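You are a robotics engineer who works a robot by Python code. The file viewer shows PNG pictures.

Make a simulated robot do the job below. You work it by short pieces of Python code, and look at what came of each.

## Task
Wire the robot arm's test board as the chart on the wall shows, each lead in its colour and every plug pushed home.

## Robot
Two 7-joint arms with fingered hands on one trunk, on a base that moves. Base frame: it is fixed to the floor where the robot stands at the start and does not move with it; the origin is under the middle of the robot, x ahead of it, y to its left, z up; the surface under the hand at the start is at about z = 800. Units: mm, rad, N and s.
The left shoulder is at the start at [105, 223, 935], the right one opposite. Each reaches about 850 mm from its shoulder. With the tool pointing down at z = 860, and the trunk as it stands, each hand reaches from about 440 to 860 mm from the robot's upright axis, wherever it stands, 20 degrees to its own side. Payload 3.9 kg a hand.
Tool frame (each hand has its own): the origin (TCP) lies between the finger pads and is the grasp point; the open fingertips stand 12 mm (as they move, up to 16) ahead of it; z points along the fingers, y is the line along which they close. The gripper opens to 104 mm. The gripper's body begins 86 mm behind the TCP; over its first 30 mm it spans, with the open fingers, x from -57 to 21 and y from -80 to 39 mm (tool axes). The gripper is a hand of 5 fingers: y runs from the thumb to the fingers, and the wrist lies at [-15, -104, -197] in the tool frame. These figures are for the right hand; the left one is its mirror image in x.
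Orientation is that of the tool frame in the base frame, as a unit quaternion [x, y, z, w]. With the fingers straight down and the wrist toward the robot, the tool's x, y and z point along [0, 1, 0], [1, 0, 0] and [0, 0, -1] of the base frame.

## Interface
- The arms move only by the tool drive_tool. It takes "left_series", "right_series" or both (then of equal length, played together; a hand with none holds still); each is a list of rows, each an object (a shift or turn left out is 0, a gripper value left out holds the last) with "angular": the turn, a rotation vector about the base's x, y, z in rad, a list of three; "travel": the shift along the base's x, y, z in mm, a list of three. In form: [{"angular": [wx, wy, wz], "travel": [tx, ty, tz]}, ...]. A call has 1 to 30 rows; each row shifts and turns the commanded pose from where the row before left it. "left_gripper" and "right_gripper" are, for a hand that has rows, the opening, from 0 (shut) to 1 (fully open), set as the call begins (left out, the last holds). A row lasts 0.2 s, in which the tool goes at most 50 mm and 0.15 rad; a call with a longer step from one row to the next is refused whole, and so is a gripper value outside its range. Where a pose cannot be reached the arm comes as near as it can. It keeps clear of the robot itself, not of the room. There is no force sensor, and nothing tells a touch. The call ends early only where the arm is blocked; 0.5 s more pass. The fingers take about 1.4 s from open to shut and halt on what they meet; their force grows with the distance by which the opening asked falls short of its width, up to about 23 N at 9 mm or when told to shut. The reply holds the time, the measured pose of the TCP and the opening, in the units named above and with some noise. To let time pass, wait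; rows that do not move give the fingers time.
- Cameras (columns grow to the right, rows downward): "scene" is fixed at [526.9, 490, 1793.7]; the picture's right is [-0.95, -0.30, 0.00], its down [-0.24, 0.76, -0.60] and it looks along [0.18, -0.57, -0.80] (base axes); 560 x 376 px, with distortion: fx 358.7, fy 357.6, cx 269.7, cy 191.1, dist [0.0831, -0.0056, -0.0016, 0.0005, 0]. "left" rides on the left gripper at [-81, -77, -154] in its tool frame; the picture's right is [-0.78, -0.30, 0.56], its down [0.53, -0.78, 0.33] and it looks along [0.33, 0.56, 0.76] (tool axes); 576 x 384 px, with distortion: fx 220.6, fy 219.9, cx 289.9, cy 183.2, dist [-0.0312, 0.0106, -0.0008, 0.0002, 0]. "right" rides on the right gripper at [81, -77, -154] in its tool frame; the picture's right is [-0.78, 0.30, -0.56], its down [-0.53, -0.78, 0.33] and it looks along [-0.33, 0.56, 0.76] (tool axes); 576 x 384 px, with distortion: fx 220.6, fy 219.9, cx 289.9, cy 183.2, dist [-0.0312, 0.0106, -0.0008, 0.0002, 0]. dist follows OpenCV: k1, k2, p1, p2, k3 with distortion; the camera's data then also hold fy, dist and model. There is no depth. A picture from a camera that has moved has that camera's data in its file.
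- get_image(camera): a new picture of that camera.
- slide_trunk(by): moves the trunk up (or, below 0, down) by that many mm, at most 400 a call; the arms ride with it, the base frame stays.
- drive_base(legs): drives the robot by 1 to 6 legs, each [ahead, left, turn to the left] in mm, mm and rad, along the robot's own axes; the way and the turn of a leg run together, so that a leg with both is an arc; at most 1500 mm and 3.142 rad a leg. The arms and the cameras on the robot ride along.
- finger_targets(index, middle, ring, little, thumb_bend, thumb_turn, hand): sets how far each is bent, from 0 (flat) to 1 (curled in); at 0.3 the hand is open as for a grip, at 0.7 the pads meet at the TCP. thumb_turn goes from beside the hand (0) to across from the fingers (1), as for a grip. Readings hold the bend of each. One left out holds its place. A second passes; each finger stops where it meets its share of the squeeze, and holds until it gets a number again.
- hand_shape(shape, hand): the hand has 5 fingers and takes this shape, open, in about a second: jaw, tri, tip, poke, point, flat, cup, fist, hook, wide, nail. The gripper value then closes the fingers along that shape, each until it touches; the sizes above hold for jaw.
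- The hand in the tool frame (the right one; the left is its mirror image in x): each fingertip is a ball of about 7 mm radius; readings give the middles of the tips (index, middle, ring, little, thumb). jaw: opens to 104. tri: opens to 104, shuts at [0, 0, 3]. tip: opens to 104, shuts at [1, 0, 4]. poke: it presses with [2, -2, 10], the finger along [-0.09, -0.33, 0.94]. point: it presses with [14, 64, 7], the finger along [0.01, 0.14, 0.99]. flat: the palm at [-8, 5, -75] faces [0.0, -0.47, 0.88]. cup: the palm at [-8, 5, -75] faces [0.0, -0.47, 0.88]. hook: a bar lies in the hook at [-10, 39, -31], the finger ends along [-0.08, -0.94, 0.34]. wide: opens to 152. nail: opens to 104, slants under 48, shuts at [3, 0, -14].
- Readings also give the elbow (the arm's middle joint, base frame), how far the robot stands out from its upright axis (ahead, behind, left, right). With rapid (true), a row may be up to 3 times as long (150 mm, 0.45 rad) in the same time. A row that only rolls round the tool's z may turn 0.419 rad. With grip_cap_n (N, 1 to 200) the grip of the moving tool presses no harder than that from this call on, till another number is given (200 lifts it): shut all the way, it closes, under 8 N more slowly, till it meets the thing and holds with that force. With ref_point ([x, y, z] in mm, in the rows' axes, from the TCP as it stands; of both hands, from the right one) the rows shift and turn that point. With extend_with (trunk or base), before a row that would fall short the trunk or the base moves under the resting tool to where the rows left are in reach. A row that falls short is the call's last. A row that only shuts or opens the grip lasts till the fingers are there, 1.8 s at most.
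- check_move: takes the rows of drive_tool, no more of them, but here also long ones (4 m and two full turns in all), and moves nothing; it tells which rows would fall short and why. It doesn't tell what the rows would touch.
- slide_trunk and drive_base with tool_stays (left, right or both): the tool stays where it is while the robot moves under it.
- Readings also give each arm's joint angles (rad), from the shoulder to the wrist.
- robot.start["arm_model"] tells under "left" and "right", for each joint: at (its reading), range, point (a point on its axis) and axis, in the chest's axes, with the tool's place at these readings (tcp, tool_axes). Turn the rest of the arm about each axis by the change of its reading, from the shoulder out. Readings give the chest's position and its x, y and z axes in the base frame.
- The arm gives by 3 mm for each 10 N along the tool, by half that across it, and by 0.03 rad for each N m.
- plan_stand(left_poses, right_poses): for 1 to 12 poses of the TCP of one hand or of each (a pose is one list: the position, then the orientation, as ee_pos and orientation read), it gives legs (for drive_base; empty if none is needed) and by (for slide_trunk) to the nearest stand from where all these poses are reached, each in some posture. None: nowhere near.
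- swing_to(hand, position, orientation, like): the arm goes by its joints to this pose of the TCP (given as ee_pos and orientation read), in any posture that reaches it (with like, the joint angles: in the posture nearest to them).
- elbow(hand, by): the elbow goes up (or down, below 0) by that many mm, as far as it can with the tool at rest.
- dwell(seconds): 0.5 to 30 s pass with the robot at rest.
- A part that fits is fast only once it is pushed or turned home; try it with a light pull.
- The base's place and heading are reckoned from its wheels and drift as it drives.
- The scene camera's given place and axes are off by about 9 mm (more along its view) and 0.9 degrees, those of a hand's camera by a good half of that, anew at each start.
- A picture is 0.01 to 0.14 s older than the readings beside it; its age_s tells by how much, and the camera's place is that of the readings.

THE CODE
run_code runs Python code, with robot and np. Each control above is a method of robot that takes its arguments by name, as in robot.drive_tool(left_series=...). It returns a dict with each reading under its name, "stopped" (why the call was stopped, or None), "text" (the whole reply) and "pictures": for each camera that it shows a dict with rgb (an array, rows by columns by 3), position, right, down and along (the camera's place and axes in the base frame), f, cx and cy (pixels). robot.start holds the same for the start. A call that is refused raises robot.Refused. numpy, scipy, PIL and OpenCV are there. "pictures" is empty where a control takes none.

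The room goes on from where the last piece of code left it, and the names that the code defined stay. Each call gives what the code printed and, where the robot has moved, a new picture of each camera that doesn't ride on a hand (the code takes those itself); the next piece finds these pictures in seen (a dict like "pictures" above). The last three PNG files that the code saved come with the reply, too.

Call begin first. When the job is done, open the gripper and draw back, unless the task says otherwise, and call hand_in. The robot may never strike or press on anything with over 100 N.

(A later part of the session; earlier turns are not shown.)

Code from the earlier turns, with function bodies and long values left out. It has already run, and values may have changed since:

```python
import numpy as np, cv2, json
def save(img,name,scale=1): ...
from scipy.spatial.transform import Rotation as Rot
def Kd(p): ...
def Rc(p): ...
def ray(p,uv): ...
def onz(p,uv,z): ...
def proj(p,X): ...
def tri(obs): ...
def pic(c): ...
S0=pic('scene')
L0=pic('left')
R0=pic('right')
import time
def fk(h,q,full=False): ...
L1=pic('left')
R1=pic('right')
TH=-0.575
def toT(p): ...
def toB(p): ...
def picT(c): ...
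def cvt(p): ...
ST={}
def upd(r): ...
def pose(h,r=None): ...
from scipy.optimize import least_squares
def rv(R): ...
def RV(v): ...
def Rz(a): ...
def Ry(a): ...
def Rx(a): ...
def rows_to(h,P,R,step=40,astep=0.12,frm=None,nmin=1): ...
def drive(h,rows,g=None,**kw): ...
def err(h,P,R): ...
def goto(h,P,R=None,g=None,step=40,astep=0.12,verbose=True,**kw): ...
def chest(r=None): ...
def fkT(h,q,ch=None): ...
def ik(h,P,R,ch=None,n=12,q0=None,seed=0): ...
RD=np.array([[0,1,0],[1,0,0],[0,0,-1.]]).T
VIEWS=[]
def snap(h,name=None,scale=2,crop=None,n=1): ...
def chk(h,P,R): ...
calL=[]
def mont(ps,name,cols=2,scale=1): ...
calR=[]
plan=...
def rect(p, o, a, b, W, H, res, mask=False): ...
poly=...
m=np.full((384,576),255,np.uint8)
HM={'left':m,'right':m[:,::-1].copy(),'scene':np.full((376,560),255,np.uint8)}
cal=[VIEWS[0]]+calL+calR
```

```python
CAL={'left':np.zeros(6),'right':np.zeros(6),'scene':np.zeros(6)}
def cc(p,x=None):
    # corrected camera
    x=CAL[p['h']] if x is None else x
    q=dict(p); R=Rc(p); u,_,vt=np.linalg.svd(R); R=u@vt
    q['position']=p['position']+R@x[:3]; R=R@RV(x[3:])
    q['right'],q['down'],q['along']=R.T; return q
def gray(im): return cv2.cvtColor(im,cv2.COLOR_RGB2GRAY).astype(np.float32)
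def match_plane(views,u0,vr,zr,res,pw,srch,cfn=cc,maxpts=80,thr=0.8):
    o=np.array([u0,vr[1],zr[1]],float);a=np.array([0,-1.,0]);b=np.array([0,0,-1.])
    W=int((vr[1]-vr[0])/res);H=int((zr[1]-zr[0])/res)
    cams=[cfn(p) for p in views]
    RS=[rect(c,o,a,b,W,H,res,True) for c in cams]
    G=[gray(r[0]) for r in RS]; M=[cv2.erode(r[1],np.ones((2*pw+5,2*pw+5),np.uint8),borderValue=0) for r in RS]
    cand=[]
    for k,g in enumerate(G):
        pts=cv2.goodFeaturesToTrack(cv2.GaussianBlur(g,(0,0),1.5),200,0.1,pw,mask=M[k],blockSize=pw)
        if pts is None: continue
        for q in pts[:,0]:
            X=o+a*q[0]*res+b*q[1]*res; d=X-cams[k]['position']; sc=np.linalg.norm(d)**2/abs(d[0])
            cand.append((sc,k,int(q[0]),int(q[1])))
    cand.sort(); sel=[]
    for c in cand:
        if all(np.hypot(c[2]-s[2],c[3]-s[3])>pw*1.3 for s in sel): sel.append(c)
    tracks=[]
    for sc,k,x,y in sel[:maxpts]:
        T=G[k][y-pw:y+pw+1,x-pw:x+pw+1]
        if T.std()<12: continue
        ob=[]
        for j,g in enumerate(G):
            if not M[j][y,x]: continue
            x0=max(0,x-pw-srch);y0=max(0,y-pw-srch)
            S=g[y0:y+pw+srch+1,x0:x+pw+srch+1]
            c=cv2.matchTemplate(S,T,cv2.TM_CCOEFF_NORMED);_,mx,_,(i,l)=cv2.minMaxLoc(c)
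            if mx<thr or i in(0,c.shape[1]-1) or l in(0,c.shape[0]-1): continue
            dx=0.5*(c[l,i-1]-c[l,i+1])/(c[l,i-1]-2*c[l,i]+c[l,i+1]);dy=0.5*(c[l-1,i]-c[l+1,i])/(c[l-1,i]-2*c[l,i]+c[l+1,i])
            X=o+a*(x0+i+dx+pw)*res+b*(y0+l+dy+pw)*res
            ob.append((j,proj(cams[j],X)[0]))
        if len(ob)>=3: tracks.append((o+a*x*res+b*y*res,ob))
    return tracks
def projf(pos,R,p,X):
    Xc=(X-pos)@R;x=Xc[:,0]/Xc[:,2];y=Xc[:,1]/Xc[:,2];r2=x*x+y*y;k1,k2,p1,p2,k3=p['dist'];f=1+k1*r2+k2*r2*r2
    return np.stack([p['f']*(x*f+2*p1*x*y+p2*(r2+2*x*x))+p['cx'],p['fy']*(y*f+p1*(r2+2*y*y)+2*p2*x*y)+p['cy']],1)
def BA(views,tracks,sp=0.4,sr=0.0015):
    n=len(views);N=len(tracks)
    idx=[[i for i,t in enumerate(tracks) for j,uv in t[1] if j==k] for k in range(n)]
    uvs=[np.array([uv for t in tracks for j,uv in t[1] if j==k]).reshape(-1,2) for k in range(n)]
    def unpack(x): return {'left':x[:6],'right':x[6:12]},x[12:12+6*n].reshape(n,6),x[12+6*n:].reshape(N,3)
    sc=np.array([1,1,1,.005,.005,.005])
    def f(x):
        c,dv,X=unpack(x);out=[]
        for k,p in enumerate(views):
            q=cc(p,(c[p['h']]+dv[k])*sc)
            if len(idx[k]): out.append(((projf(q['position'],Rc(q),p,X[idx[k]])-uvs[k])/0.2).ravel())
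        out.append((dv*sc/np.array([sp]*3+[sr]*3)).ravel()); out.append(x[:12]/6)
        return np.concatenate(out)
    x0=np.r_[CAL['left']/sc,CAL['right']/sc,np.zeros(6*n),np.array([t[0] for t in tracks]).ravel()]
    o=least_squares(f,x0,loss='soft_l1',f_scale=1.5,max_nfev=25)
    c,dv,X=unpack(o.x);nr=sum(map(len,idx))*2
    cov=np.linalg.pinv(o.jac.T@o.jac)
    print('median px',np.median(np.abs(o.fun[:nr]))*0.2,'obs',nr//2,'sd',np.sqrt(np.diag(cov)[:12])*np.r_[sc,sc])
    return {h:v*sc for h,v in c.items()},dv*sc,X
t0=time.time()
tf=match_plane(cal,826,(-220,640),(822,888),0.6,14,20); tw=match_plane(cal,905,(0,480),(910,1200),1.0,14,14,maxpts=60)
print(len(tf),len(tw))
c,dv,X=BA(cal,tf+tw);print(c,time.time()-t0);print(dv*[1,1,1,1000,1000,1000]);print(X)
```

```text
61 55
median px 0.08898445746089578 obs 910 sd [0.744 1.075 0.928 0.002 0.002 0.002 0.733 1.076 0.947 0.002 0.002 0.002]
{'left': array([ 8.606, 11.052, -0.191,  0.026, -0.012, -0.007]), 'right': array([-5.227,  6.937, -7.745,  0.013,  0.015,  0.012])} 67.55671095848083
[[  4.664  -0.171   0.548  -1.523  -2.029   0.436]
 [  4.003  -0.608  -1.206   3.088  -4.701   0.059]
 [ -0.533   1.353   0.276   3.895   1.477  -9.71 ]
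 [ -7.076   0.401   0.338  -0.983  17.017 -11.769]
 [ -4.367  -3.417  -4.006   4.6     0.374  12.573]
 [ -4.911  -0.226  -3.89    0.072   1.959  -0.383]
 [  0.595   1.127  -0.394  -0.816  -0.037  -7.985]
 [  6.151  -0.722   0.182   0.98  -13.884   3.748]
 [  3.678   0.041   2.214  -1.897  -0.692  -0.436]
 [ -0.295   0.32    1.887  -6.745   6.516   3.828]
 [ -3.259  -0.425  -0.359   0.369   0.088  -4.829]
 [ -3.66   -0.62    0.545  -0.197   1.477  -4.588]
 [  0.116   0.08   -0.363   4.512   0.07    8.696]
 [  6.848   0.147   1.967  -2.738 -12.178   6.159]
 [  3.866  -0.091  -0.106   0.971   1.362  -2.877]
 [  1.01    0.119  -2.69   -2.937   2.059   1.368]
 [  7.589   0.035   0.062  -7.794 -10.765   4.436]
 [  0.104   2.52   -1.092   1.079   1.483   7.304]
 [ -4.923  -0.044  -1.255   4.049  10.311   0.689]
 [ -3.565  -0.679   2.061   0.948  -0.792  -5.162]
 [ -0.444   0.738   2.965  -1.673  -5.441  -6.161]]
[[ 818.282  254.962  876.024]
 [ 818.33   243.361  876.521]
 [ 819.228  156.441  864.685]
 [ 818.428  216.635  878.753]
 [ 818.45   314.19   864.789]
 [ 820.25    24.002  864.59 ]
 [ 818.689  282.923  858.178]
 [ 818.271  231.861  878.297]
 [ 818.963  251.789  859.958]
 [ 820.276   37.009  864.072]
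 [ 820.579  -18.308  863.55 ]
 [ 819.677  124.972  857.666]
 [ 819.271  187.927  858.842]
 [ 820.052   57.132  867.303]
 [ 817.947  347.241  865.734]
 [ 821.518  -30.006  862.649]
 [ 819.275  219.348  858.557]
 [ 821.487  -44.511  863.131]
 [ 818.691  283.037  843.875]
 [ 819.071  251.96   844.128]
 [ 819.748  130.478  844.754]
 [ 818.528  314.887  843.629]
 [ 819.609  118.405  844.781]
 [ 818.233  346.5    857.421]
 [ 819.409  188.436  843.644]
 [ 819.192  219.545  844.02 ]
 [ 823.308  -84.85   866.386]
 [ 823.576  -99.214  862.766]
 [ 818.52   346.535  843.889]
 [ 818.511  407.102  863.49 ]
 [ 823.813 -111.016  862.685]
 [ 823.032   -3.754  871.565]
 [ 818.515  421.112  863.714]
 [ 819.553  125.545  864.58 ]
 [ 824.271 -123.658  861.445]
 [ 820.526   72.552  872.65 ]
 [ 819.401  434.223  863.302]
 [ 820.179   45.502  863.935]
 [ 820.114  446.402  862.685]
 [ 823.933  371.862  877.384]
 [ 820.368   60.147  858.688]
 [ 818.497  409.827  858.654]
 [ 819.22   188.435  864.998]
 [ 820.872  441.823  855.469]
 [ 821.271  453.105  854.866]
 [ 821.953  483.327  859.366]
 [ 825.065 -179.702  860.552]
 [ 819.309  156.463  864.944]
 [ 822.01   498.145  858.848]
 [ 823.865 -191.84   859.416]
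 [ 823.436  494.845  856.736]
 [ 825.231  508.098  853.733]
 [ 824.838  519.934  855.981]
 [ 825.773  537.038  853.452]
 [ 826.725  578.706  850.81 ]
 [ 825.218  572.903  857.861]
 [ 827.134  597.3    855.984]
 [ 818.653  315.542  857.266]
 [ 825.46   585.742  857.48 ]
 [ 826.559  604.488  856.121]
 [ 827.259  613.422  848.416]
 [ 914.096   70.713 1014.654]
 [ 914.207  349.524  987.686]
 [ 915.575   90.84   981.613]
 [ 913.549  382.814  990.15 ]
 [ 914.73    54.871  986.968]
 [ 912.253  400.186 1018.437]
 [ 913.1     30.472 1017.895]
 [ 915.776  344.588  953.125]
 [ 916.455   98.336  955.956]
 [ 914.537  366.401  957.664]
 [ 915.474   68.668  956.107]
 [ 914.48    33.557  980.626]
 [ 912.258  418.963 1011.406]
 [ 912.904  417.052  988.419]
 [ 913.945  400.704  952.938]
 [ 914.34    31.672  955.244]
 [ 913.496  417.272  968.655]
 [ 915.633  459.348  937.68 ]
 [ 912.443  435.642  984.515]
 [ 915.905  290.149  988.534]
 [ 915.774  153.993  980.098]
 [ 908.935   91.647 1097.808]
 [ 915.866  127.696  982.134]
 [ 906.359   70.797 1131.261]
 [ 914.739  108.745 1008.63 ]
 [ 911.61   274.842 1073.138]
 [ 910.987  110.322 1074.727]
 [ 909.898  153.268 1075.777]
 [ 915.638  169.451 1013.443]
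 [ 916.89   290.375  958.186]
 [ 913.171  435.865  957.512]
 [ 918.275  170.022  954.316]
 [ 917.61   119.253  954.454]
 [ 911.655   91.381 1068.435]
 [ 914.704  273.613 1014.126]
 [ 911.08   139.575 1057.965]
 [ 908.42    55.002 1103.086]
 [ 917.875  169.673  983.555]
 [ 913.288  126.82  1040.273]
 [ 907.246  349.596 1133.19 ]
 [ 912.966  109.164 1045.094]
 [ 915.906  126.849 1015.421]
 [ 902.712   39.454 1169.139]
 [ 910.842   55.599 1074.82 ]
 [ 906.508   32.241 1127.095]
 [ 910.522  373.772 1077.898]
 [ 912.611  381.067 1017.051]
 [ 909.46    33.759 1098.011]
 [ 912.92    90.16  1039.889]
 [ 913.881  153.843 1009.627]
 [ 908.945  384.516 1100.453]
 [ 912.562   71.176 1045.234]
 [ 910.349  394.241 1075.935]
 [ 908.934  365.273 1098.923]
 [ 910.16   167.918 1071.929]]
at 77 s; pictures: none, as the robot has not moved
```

```python
def projv(pos,R,K,X):
    Xc=np.einsum('ni,nij->nj',X-pos,R);x=Xc[:,0]/Xc[:,2];y=Xc[:,1]/Xc[:,2];r2=x*x+y*y
    f_,fy,cx,cy,k1,k2,p1,p2=K.T;f=1+k1*r2+k2*r2*r2
    return np.stack([f_*(x*f+2*p1*x*y+p2*(r2+2*x*x))+cx,fy*(y*f+p1*(r2+2*y*y)+2*p2*x*y)+cy],1)
def BA(views,tracks,sp=0.4,sr=0.0015,si=1e-3,its=25,sig=0.15):
    n=len(views);N=len(tracks)
    vi=np.array([j for t in tracks for j,uv in t[1]]);pi=np.array([i for i,t in enumerate(tracks) for j,uv in t[1]]);uv=np.array([uv for t in tracks for j,uv in t[1]])
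    hi=np.array([0 if p['h']=='left' else 1 for p in views])
    c0=[cc(p,np.zeros(6)) for p in views];P0=np.array([p['position'] for p in c0]);R0_=np.array([Rc(p) for p in c0])
    K0=np.array([[p['f'],p['fy'],p['cx'],p['cy'],*p['dist'][:4]] for p in views])
    c=np.array([CAL['left'],CAL['right']]);dv=np.zeros((n,6));ki=np.zeros((2,5));X=np.array([t[0] for t in tracks])
    def res(e,k,X_):
        pos=P0+np.einsum('nij,nj->ni',R0_,e[:,:3]);R=R0_@Rot.from_rotvec(e[:,3:]).as_matrix()
        K=K0.copy();kk=k[hi];K[:,0]+=kk[:,0];K[:,1]+=kk[:,0];K[:,2]+=kk[:,1];K[:,3]+=kk[:,2];K[:,4]+=kk[:,3];K[:,5]+=kk[:,4]
        return projv(pos[vi],R[vi],K[vi],X_[pi])-uv
    m=len(vi);NP=22+6*n+3*N
    pri=np.r_[np.tile([6,6,6,.012,.012,.012],2),np.tile(np.array([2,2,2,.01,.005])*si,2),np.tile([sp]*3+[sr]*3,n),np.full(3*N,1e3)]
    for it in range(its):
        e=c[hi]+dv;r=res(e,ki,X);J=np.zeros((m,2,NP));ar=np.arange(m)
        for a in range(6):
            d=np.zeros(6);d[a]=1e-5;g=(res(e+d,ki,X)-r)/1e-5;J[ar,:,hi[vi]*6+a]=g;J[ar,:,22+vi*6+a]=g
        for a in range(5):
            d=np.zeros(5);d[a]=1e-5;J[ar,:,12+hi[vi]*5+a]=(res(e,ki+d,X)-r)/1e-5
        for a in range(3):
            d=np.zeros(3);d[a]=1e-4;J[ar,:,22+6*n+pi*3+a]=(res(e,ki,X+d)-r)/1e-4
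        rn=np.linalg.norm(r,axis=1);s=max(sig,np.median(rn));w=1/np.sqrt(1+(rn/(2*s))**2)/sig
        Jw=(J*w[:,None,None]).reshape(2*m,NP);rw=(r*w[:,None]).ravel()
        x=np.r_[c.ravel(),ki.ravel(),dv.ravel(),np.zeros(3*N)]
        H=Jw.T@Jw+np.diag(1/pri**2);dx=-np.linalg.solve(H,Jw.T@rw+x/pri**2)
        c+=dx[:12].reshape(2,6);ki+=dx[12:22].reshape(2,5);dv+=dx[22:22+6*n].reshape(n,6);X+=dx[22+6*n:].reshape(N,3)
    print('median px',np.median(rn),'90%',np.percentile(rn,90),'dv rms',np.sqrt((dv**2).mean(0))*[1,1,1,1e3,1e3,1e3]);print(c*[1,1,1,1e3,1e3,1e3]);print(ki)
    return c,ki,dv,X,r,vi,pi
t0=time.time()
o1=BA(cal,tf+tw,sp=1e-3,sr=1e-6);o2=BA(cal,tf+tw);o3=BA(cal,tf+tw,si=5);print(time.time()-t0)
print(o3[2]*[1,1,1,1e3,1e3,1e3])
# is the camera rigid in the tool frame?
for p in cal: print(p['h'],(p['position']-p['P'])@p['R'],p['along']@p['R'],p['right']@p['R'])
```

```text
median px 0.3474458069221539 90% 0.9263598272673218 dv rms [0. 0. 0. 0. 0. 0.]
[[ 4.96   0.158  0.601  4.187 -2.407 -2.976]
 [-2.066 -3.634 -8.472 -2.995 10.268  1.289]]
[[ 0.  0. -0. -0. -0.]
 [-0. -0.  0. -0. -0.]]
median px 0.05189066924965556 90% 0.11778877217989797 dv rms [0.309 0.386 0.532 0.781 0.903 0.833]
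[[ 4.556  0.978  1.726  4.986  0.824 -1.219]
 [-2.43  -3.022 -7.626 -3.143  9.533  1.016]]
[[-0. -0. -0.  0.  0.]
 [-0. -0. -0.  0.  0.]]
median px 0.04606579270623571 90% 0.1141511045736461 dv rms [0.314 0.346 0.485 0.845 0.859 0.87 ]
[[ 4.089  0.426  1.386  5.285 -0.122 -0.705]
 [-2.946 -3.361 -6.194 -3.474  8.4    0.884]]
[[-0.045 -0.475 -0.441  0.    -0.   ]
 [-0.785 -0.698 -0.183  0.    -0.   ]]
6.494893789291382
[[ 0.395  0.295 -0.75   0.35   0.931 -0.155]
 [ 0.307 -0.705  0.025  0.882  0.538  0.196]
 [-0.212 -0.153  0.689  0.41   0.021  0.43 ]
 [ 0.091  0.013 -0.345 -0.567  0.293  0.144]
 [ 0.566  0.146 -0.105 -0.194  0.613  0.024]
 [-0.558 -0.016 -0.119  1.083 -0.003  0.814]
 [ 0.022 -0.104  0.143 -0.591  0.636 -0.02 ]
 [ 0.175  0.407 -0.374 -0.694 -2.022  1.005]
 [-0.786 -0.009  0.279  0.291  0.371 -1.691]
 [ 0.019  0.127  0.564 -0.887 -1.381 -0.757]
 [ 0.106  0.27  -1.162  1.229 -0.238 -0.348]
 [-0.18  -0.157  0.436 -0.208 -0.296 -0.591]
 [-0.279 -1.074  0.438  1.218 -0.392  2.004]
 [ 0.427  0.116  0.951 -0.688  1.606  0.622]
 [-0.006  0.    -0.368  0.068  0.246  0.956]
 [-0.098  0.146 -0.07  -0.899 -1.013 -0.237]
 [ 0.28   0.144 -0.308 -1.69   0.888  0.627]
 [ 0.035  0.586 -0.131 -1.176  0.423 -0.922]
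 [-0.09  -0.05   0.12   0.125 -1.293 -0.148]
 [ 0.078  0.135 -0.349  1.294 -0.492 -1.849]
 [-0.287 -0.132  0.417  0.672  0.691 -0.099]]
left [ -81.173  -77.083 -153.815] [0.333 0.556 0.761] [-0.776 -0.297  0.556]
left [ -79.551  -78.598 -154.854] [0.333 0.555 0.763] [-0.776 -0.298  0.555]
left [ -81.383  -78.465 -154.045] [0.335 0.555 0.761] [-0.775 -0.298  0.558]
left [ -81.149  -76.404 -154.736] [0.334 0.557 0.76 ] [-0.776 -0.296  0.557]
left [ -82.09   -77.289 -155.479] [0.333 0.556 0.761] [-0.776 -0.297  0.556]
left [ -81.773  -78.145 -154.155] [0.334 0.556 0.761] [-0.776 -0.296  0.557]
left [ -81.444  -77.405 -154.099] [0.336 0.556 0.76 ] [-0.775 -0.295  0.558]
left [ -81.624  -76.54  -154.997] [0.334 0.552 0.764] [-0.777 -0.297  0.555]
left [ -82.737  -77.249 -153.821] [0.334 0.556 0.761] [-0.775 -0.298  0.557]
left [ -79.876  -78.194 -156.536] [0.33  0.557 0.762] [-0.777 -0.298  0.555]
right [  81.684  -74.316 -152.57 ] [-0.334  0.555  0.761] [-0.775  0.298 -0.558]
right [  81.654  -77.216 -154.248] [-0.336  0.555  0.761] [-0.776  0.295 -0.558]
right [  81.506  -78.786 -154.682] [-0.332  0.555  0.763] [-0.775  0.299 -0.556]
right [  82.675  -79.339 -154.896] [-0.333  0.556  0.762] [-0.776  0.298 -0.557]
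right [  81.482  -76.487 -153.031] [-0.335  0.555  0.761] [-0.776  0.297 -0.557]
right [  82.431  -78.664 -154.805] [-0.336  0.555  0.761] [-0.775  0.296 -0.558]
right [  81.736  -77.521 -152.883] [-0.333  0.556  0.761] [-0.775  0.298 -0.557]
right [  82.506  -76.233 -153.651] [-0.333  0.556  0.761] [-0.777  0.295 -0.556]
right [  81.7    -77.063 -154.308] [-0.333  0.555  0.762] [-0.775  0.298 -0.556]
right [  81.402  -75.644 -153.346] [-0.334  0.556  0.761] [-0.777  0.295 -0.556]
right [  81.946  -75.816 -152.548] [-0.334  0.554  0.763] [-0.776  0.297 -0.556]
at 77 s; pictures: none, as the robot has not moved
```

```python
CAL['left'],CAL['right']=o2[0]
X=o2[3];print(np.polyfit(X[:len(tf),1],X[:len(tf),0],1),np.median(X[len(tf):,0]))
tf=match_plane(cal,824,(-220,640),(822,888),0.6,14,8); tw=match_plane(cal,910,(0,480),(910,1200),1.0,14,8,maxpts=60)
o2=BA(cal,tf+tw,sp=0.6,sr=0.0015);CAL['left'],CAL['right']=o2[0];X=o2[3];dv=o2[2]
print(X[:len(tf)][np.argsort(X[:len(tf),1])][::2]); A=np.c_[X[len(tf):,1:],np.ones(len(tw))];print(np.linalg.lstsq(A,X[len(tf):,0],rcond=None)[0])
NOM={'left':np.array([-81.5,-77.3,-154.2]),'right':np.array([81.5,-77.3,-154.2])}
a=np.array([(p['P']+p['R']@NOM[p['h']]-p['position'])@Rc(p) for p in cal]);print(a.std(0),[np.polyfit(a[:,i],dv[:,i],1)[0] for i in range(3)])
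for p,d in zip(cal,dv): p['dv']=d
def cb(p): return cc(p,CAL[p['h']]+p.get('dv',0))
mont([rect(cb(p),[800,800,804],[0,-1,0],[-1,0,0],1700,480,0.66) for p in (cal[0],cal[9],cal[19])],'a.png',1)
```

```text
[ -0.01  826.187] 929.4386034174064
median px 0.04512334413293662 90% 0.10516320768200728 dv rms [0.385 0.468 0.584 0.574 0.808 0.746]
[[ 4.523  0.843  1.638  4.83   0.996 -1.116]
 [-2.451 -3.136 -7.747 -3.424  9.915  1.042]]
[[-0. -0. -0.  0.  0.]
 [-0. -0. -0.  0.  0.]]
[[ 827.971 -202.12   862.851]
 [ 827.465 -125.754  864.269]
 [ 827.016 -100.615  865.851]
 [ 826.207  -47.046  864.605]
 [ 826.084  -21.542  864.126]
 [ 825.541   22.025  865.712]
 [ 825.28    45.326  860.149]
 [ 825.479   71.041  874.946]
 [ 824.541  124.157  859.125]
 [ 824.37   155.875  865.959]
 [ 823.793  188.132  844.813]
 [ 823.934  219.347  859.859]
 [ 823.59   228.973  877.987]
 [ 823.616  251.802  860.498]
 [ 823.383  255.435  877.422]
 [ 822.974  283.53   845.316]
 [ 822.781  315.736  844.354]
 [ 822.584  412.628  864.911]
 [ 822.031  433.901  865.896]
 [ 821.761  481.063  864.068]
 [ 820.403  509.178  864.156]
 [ 820.315  564.224  861.528]
 [ 819.622  596.27   860.612]]
[ -0.009  -0.001 932.287]
[0.723 0.874 1.213] [np.float64(0.2675265170247561), np.float64(0.3039415578007814), np.float64(0.3369488423889108)]
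at 77 s; pictures: a.png
```

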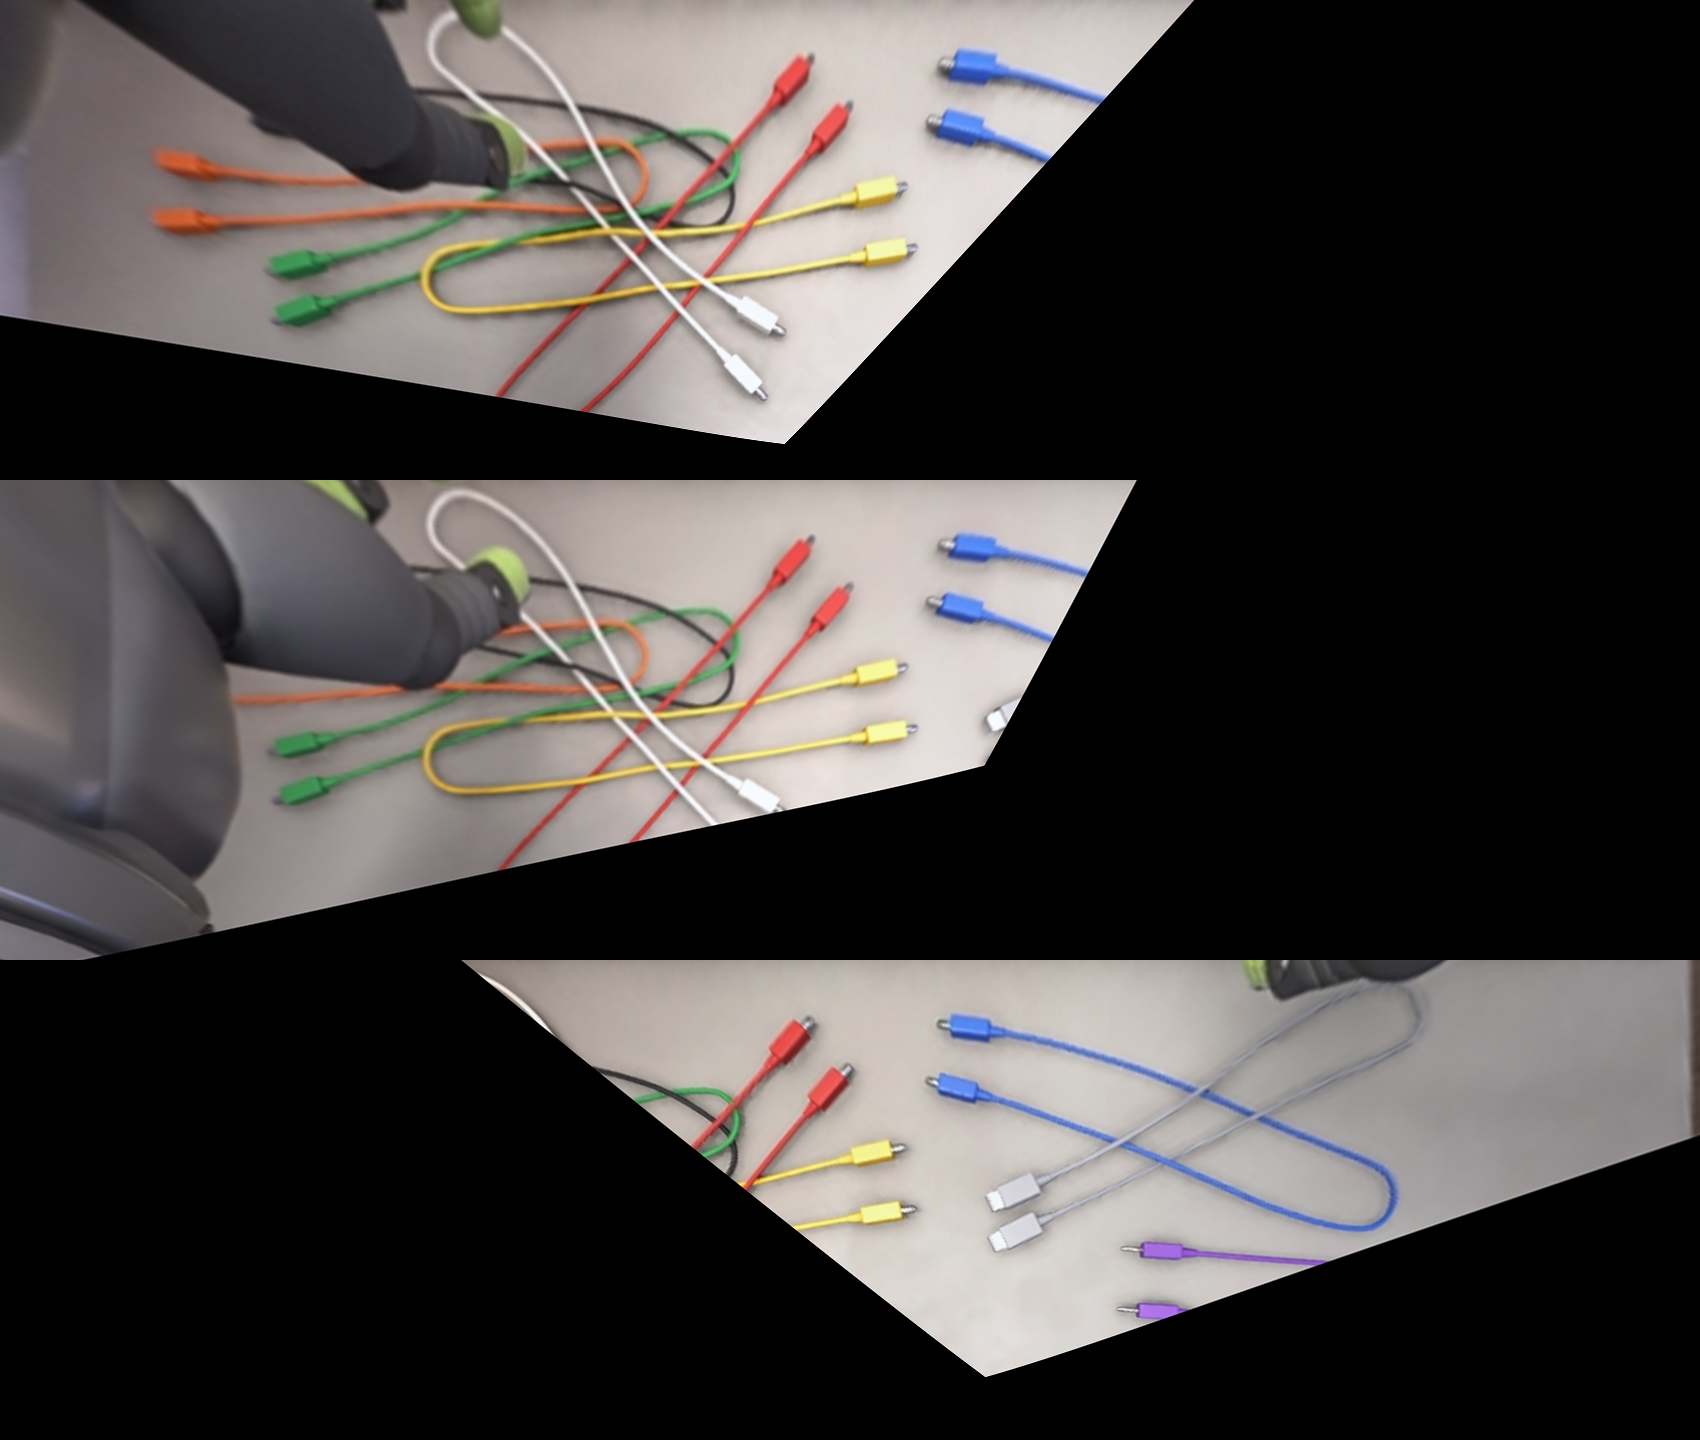

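```python
dth=0.0098
Q=RV([0,0,dth])
for p in VIEWS:
    for k in('position','right','down','along','P'):
        if k in p: p[k]=p[k]@Q
    if 'R' in p: p['R']=Q.T@p['R']
TH+=dth; RT=RV([0,0,TH]); OFF=np.zeros(3)
def ptT(p): return toT(p)+OFF
def ptB(p): return toB(np.array(p,float)-OFF)
def pose(h,r=None):
    r=r or ST
    return ptT(r[h+'_ee_pos']), RT.T@Rot.from_quat(r[h+'_orientation']).as_matrix()
def chest(r=None):
    r=r or ST
    return ptT(r['chest position']), RT.T@np.array(r['chest axes']).T
def cvt(p):
    p=dict(p); p['position']=ptT(p['position'])
    for k in('right','down','along'): p[k]=toT(p[k])
    return p
def picT(c): return cvt(pic(c))
UF=826.1
def onplane(p,uv,ax,val):
    v=ray(p,uv);o=p['position'];return o+v*(val-o[ax])/v[ax]
p=cb(cal[3]);print('corner',onplane(p,(1386-1152,50),0,930),onplane(p,(1400-1152,100),0,930))
p=cb(cal[4]);print('corner',onplane(p,(345,10),0,930),onplane(p,(336,55),0,930),'table corner',onplane(p,(128,122),2,800),onplane(p,(290,104),2,800))
def zoom(p,c,w,s,h=None):
    h=h or w
    M=np.array([[s,0,s*(w/2-c[0])],[0,s,s*(h/2-c[1])]],float)
    return cv2.warpAffine(p['rgb'],M,(int(w*s),int(h*s)),flags=cv2.INTER_LANCZOS4),M
mont([zoom(cal[1],(505,328),110,6,70)[0],zoom(cal[2],(490,272),110,6,70)[0],zoom(cal[12],(125,262),110,6,70)[0],zoom(cal[12],(170,348),110,6,70)[0],zoom(cal[18],(175,318),110,6,70)[0],zoom(cal[11],(160,335),110,6,70)[0]],'a.png',2)
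mont([rect(cb(cal[k]),[UF,v,900],[0,-1,0],[0,0,-1],800,500,0.2) for k,v in((13,200),(15,80),(3,480),(15,-80))],'b.png',2)
```

```text
corner [ 930.     866.349 1000.344] [930.    847.214 884.853]
corner [930.    827.684 951.476] [930.    822.551 874.053] table corner [511.033 778.694 800.   ] [818.825 775.313 800.   ]
at 77 s; pictures: a.png, b.png
```

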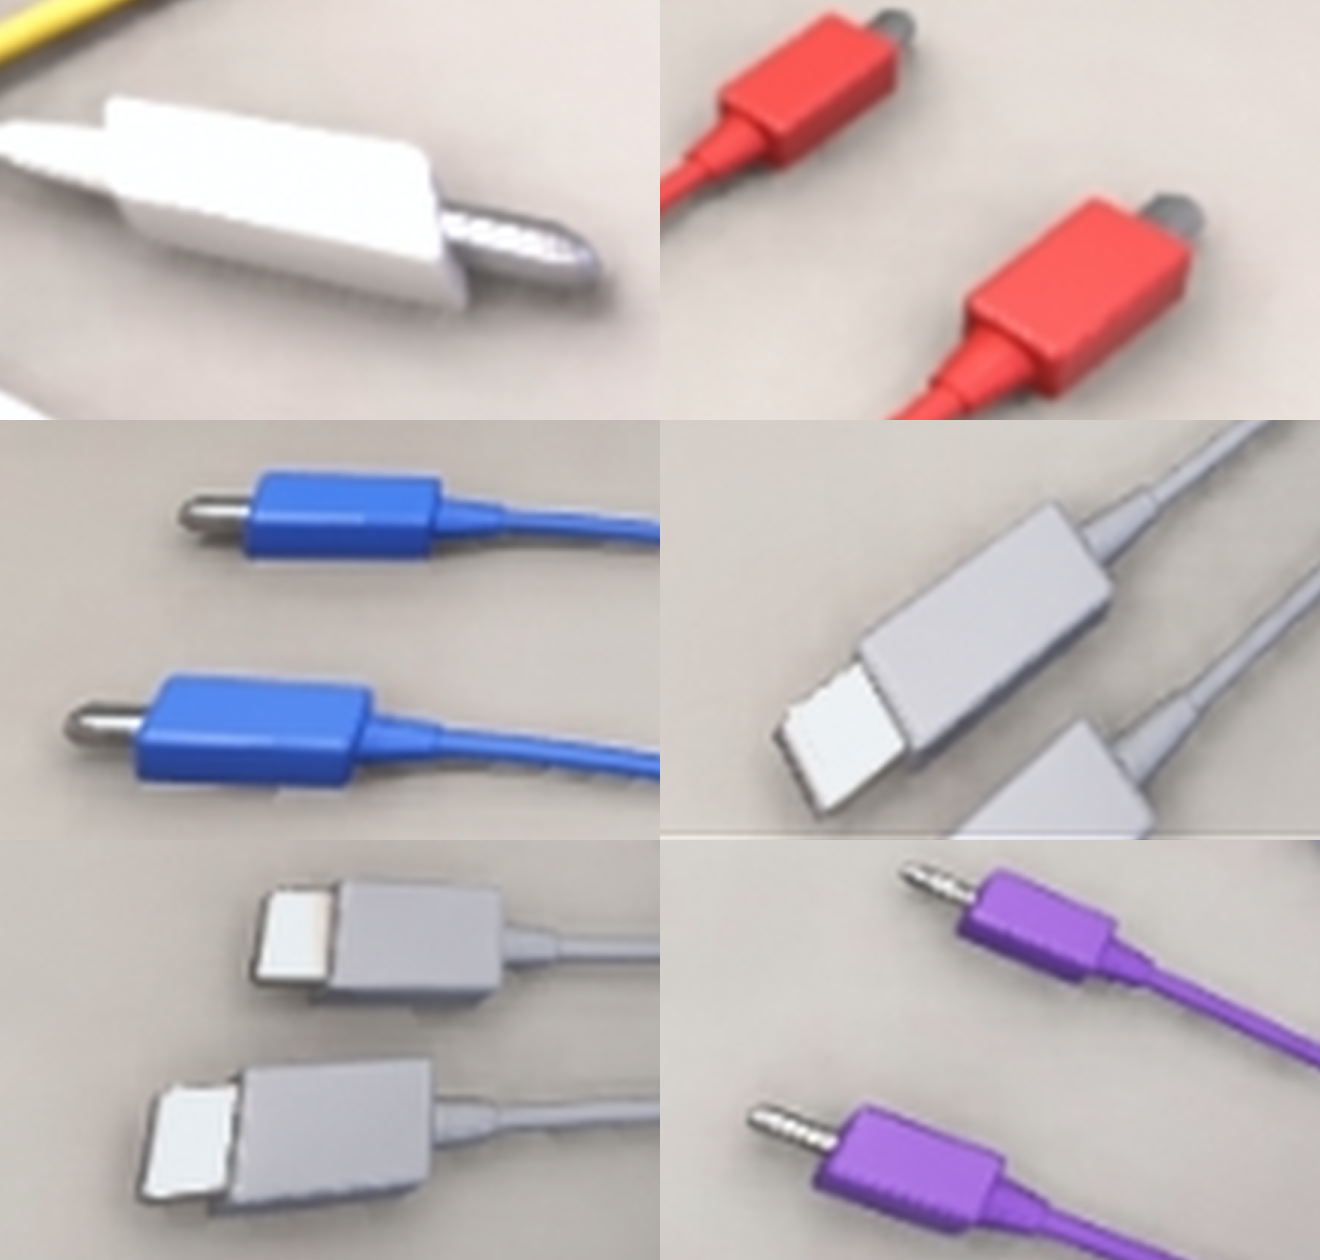

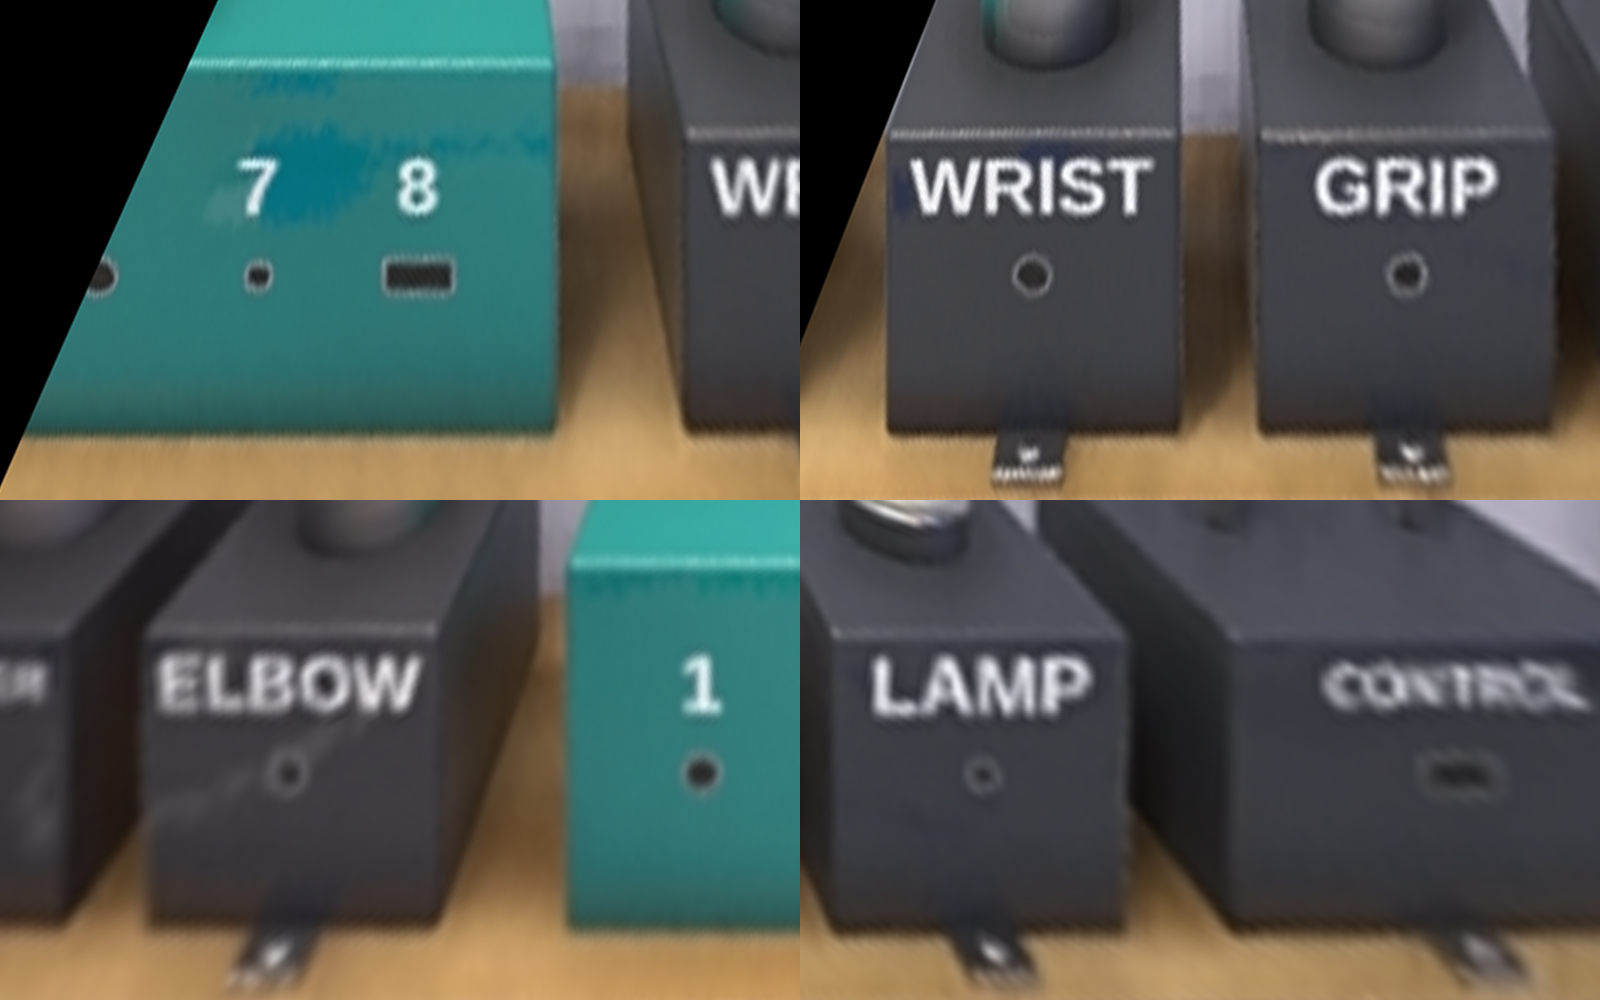

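```python
from scipy.ndimage import map_coordinates
from scipy.optimize import minimize
def sph(n):
    i=np.arange(n)+.5;ph=np.arccos(1-2*i/n);th=np.pi*(1+5**.5)*i
    return np.c_[np.cos(th)*np.sin(ph),np.sin(th)*np.sin(ph),np.cos(ph)]
SP=sph(60);SP2=sph(24);CI=np.c_[np.zeros(20),np.cos(np.arange(20)*np.pi/10),np.sin(np.arange(20)*np.pi/10)]
SG=np.array([[a,b,c] for a in(-1,1) for b in(-1,1) for c in(-1,1)],float)
def parts(d):
    # plug frame: origin at the body's middle, x toward the pin, z up
    L,W,H,pl,pr=d[:5];rr=0.8
    body=((SG*(np.array([L,W,H])/2-rr))[:,None]+SP2[None]*rr).reshape(-1,3)
    if len(d)>5:
        pw=d[5];pin=np.r_[SG[4:]*[0,pw,pr]+[L/2,0,0],SG[4:]*[0,pw,pr]+[L/2+pl-1.2,0,0],SG[4:]*[0,pw-.8,pr-.8]+[L/2+pl,0,0]]
    else: pin=np.r_[CI*pr+[L/2,0,0],SP*pr+[L/2+pl-pr,0,0],CI*pr+[L/2+pl-pr,0,0]]
    rel=np.r_[CI*3.3+[-L/2,0,0],CI*2.3+[-L/2-10,0,0]]
    return body,pin,rel
def outline(c,P,R,prt,ds=0.8):
    Rcam=Rc(c);hs=[cv2.convexHull(projf(c['position'],Rcam,c,x@R.T+P).astype(np.float32))[:,0].astype(float) for x in prt]
    es=[]
    for h in hs:
        e=np.roll(h,-1,0)-h;l=np.linalg.norm(e,axis=1)+1e-9;n=np.c_[e[:,1],-e[:,0]]/l[:,None]
        if ((h-h.mean(0))*n).sum()<0:n=-n
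        es.append((e,l,n))
    out=[]
    for k,(h,(e,l,n)) in enumerate(zip(hs,es)):
        cum=np.r_[0,np.cumsum(l)];m=max(8,int(cum[-1]/ds));s=(np.arange(m)+.5)*cum[-1]/m;i=np.clip(np.searchsorted(cum,s)-1,0,len(h)-1)
        pts=h[i]+e[i]*((s-cum[i])/l[i])[:,None];w=np.full(m,cum[-1]/m)
        for j,(h2,(e2,l2,n2)) in enumerate(zip(hs,es)):
            if j!=k:
                dd=(pts@n2.T-(h2*n2).sum(1)).max(1); w=w*np.clip(dd+.5,0,1)
        out.append((pts,n[i],w))
    return out
def prep(p,sig=0.6):
    im=cv2.cvtColor(p['rgb'].astype(np.float32)/255,cv2.COLOR_RGB2Lab)*np.array([1,.6,.6],np.float32)
    return cv2.GaussianBlur(im,(0,0),sig)
def samp(im,pts):
    x=np.clip(pts[:,0],0,im.shape[1]-1.001);y=np.clip(pts[:,1],0,im.shape[0]-1.001);i=x.astype(int);j=y.astype(int);a=(x-i)[:,None];b=(y-j)[:,None]
    return (im[j,i]*(1-a)+im[j,i+1]*a)*(1-b)+(im[j+1,i]*(1-a)+im[j+1,i+1]*a)*b
def escore(c,im,P,R,prt,d=0.7,sat=25.,wts=(1,1.5,.4)):
    tot=0;ws=0
    for (pts,n,w),k in zip(outline(c,P,R,prt),wts):
        g=np.linalg.norm(samp(im,pts+n*d)-samp(im,pts-n*d),axis=1)
        tot+=k*(w*np.tanh(g/sat)).sum();ws+=k*w.sum()
    return tot/ws
def ypr(a): return Rz(a[0])@Ry(a[1])@Rx(a[2])
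def overlay(c,P,R,d,w=70,s=6,h=None,extra=(),ctr=None,draw=True):
    ctr=proj(c,P+R@[3,0,0])[0] if ctr is None else ctr
    im,M=zoom(c,ctr,w,s,h)
    if draw:
        for pts,n,ww in outline(c,P,R,parts(d),1.2):
            for q in pts[ww>0.3]: cv2.circle(im,tuple(np.round(M@[q[0],q[1],1]).astype(int).tolist()),1,(255,0,255),-1)
    for X in extra:
        q=proj(c,X)[0];cv2.drawMarker(im,tuple(np.round(M@[q[0],q[1],1]).astype(int).tolist()),(0,255,255),cv2.MARKER_CROSS,9,1)
    return im
def visible(c,P,R,m=12):
    for x in(-16,0,24):
        X=P+R@[x,0,0]
        if (X-c['position'])@c['along']<40: return False
        q=proj(c,X)[0]
        if not(m<q[0]<576-m and m<q[1]<384-m) or not HM[c['h']][int(q[1]),int(q[0])]: return False
    return True
def fit_free(views,P,yaw,d,shape=True):
    cs=[c for c in views if visible(c,np.array(P),Rz(yaw))];cs=sorted(cs,key=lambda c:np.linalg.norm(c['position']-P))[:7]
    x=np.r_[P,yaw/4,d]
    for sig,dd,sh in((1.5,1.5,False),(0.6,0.7,False),(0.6,0.7,shape)):
        ims=[prep(c,sig) for c in cs];n=len(x) if sh else 4
        def f(y):
            z=np.r_[y,x[n:]];prt=parts(z[4:]);return -np.mean([escore(c,im,z[:3],Rz(z[3]*4),prt,dd) for c,im in zip(cs,ims)])
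        o=minimize(f,x[:n],method='Nelder-Mead',options=dict(initial_simplex=np.r_[[x[:n]],x[:n]+np.eye(n)*sig],xatol=.03,fatol=1e-4,maxfev=120*n));x[:n]=o.x
    print(len(cs),'P',x[:3],'yaw',round(x[3]*4,1),'dims',x[4:],'score',-o.fun)
    return x[:3],Rz(x[3]*4),x[4:],cs
def tv(x,y): return np.array([800-y*.66,800-x*.66,805])@Q
CB=[cb(p) for p in cal];t0=time.time();ims=[]
for nm,P,yaw,d in[('red',tv(830,126),-40,[26,13,10,10,2.75]),('blue',tv(958,127),78,[26,13,10,10,2.75]),('purple',tv(1161,291),88,[26,12,10,14,1.75]),('grey',tv(1020,232),112,[26,16,9,12,2.25,6])]:
    P,R,d,cs=fit_free(CB,P,yaw,d);ims+=[overlay(c,P,R,d,80,5,60) for c in cs[:4]]
print(time.time()-t0);mont(ims,'a.png',4)
```

```text
7 P [716.293 246.074 805.297] yaw -41.6 dims [25.376 10.313 10.981  9.678  2.488] score 0.5862508415517645
7 P [716.605 160.762 804.559] yaw 75.9 dims [26.311 11.009  9.758  9.208  3.872] score 0.5558044942788022
7 P [608.421  28.218 804.766] yaw 85.4 dims [25.315  9.393 10.565 11.278  0.846] score 0.5756907583531898
7 P [650.904 117.415 804.416] yaw 112.4 dims [26.397 12.322 10.565 11.795  2.191  5.451] score 0.33601226206070917
43.909326791763306
at 77 s; pictures: a.png
```

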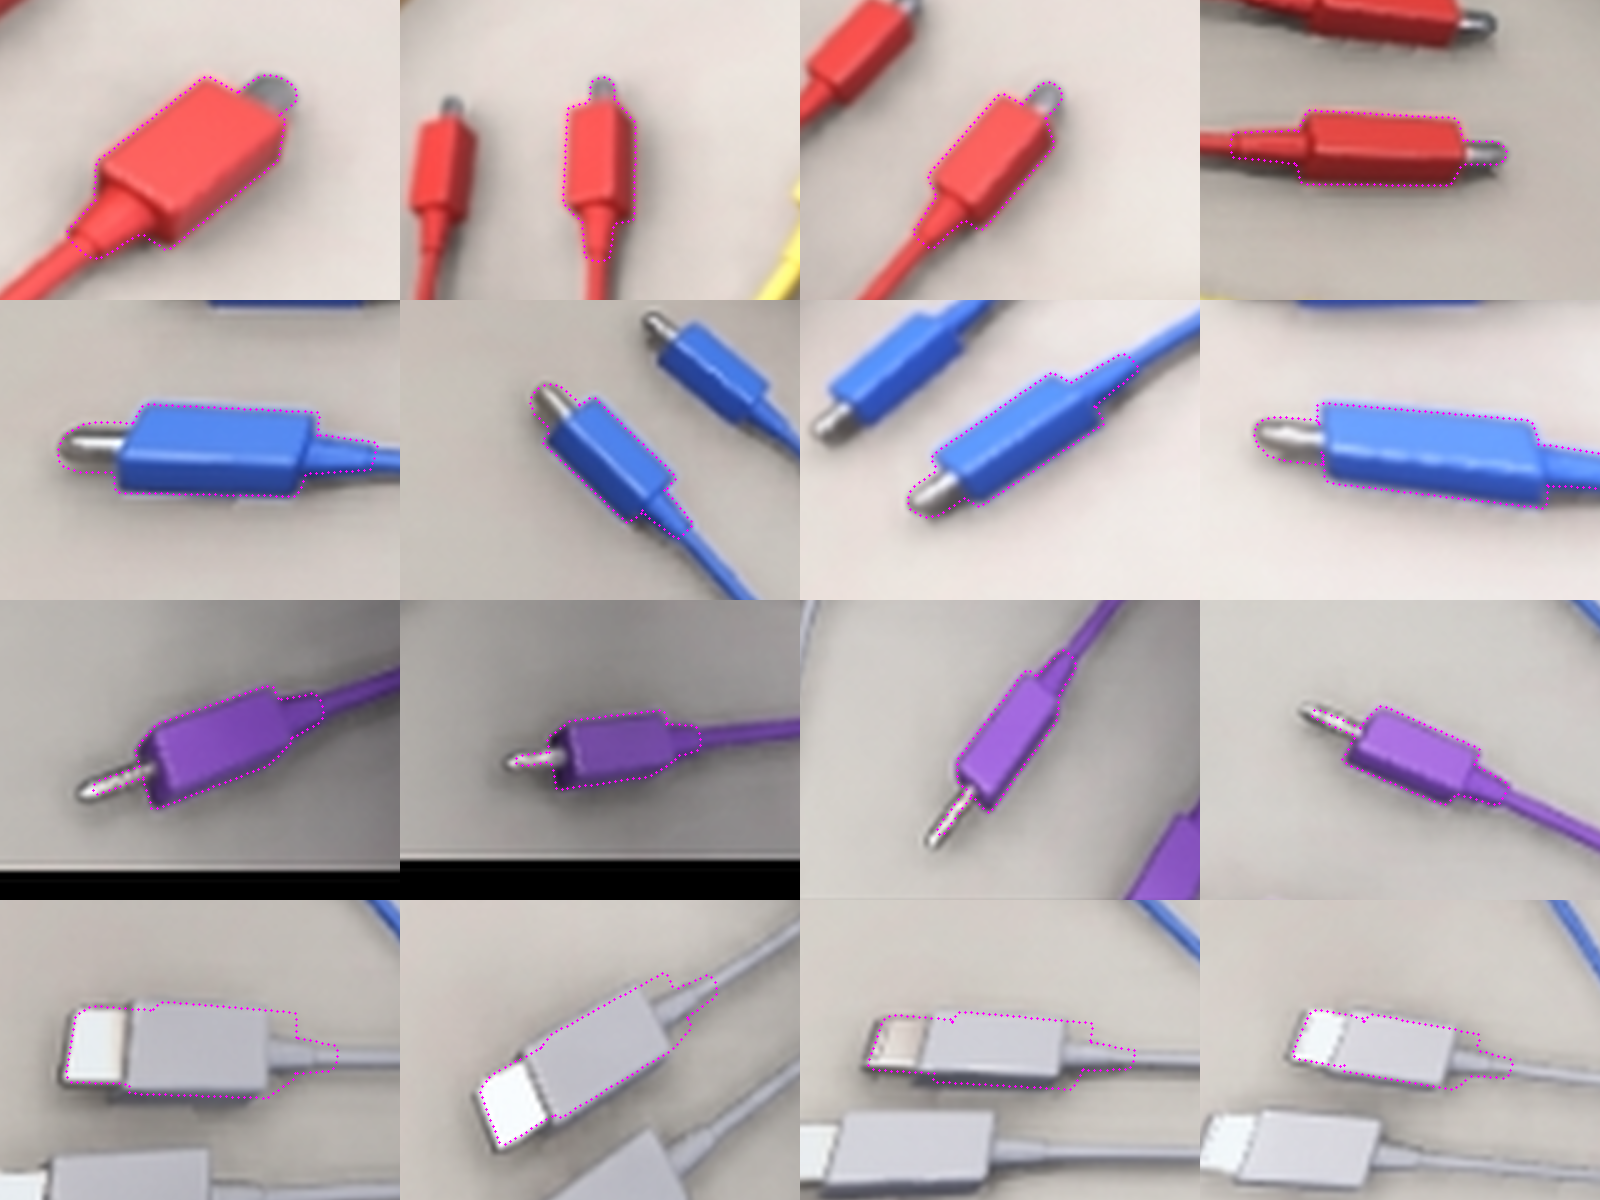

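```python
S0t,L0t,R0t,L1t,R1t=[dict(cvt(p),h=h) for p,h in((S0,'scene'),(L0,'left'),(R0,'right'),(L1,'left'),(R1,'right'))]
goto('left',[640,520,960],Ry(-30)@Rz(55)@RD);print(ptT(ST['left_elbow']),ST['stands out'])
upd(robot.dwell(seconds=0.5));a=snap('left',n=4)
goto('left',[600,560,1000],Ry(-20)@Rz(90)@RD);print(ptT(ST['left_elbow']),ST['stands out'])
upd(robot.dwell(seconds=0.5));b=snap('left',n=4)
mont([a,b,L0t,L1t],'a.png',2,1.5)
```

```text
left at [639.141 520.099 960.6  ] err [ 0.859 -0.099 -0.6  ] [ 0.296 -0.118  0.175] q [0.391, 0.749, -0.339, 2.32, -0.033, -1.801, 1.532]
[299.701 632.595 941.5  ] [498.0, 379.0, 518.0, 567.0]
left at [ 602.038  557.315 1000.6  ] err [-2.038  2.685 -0.6  ] [ 0.093 -0.185  0.163] q [0.688, -0.145, 0.248, 2.194, -0.962, -2.019, 0.723]
[408.987 372.711 915.4  ] [498.0, 379.0, 413.0, 569.0]
at 82 s; pictures: scene, a.png
```

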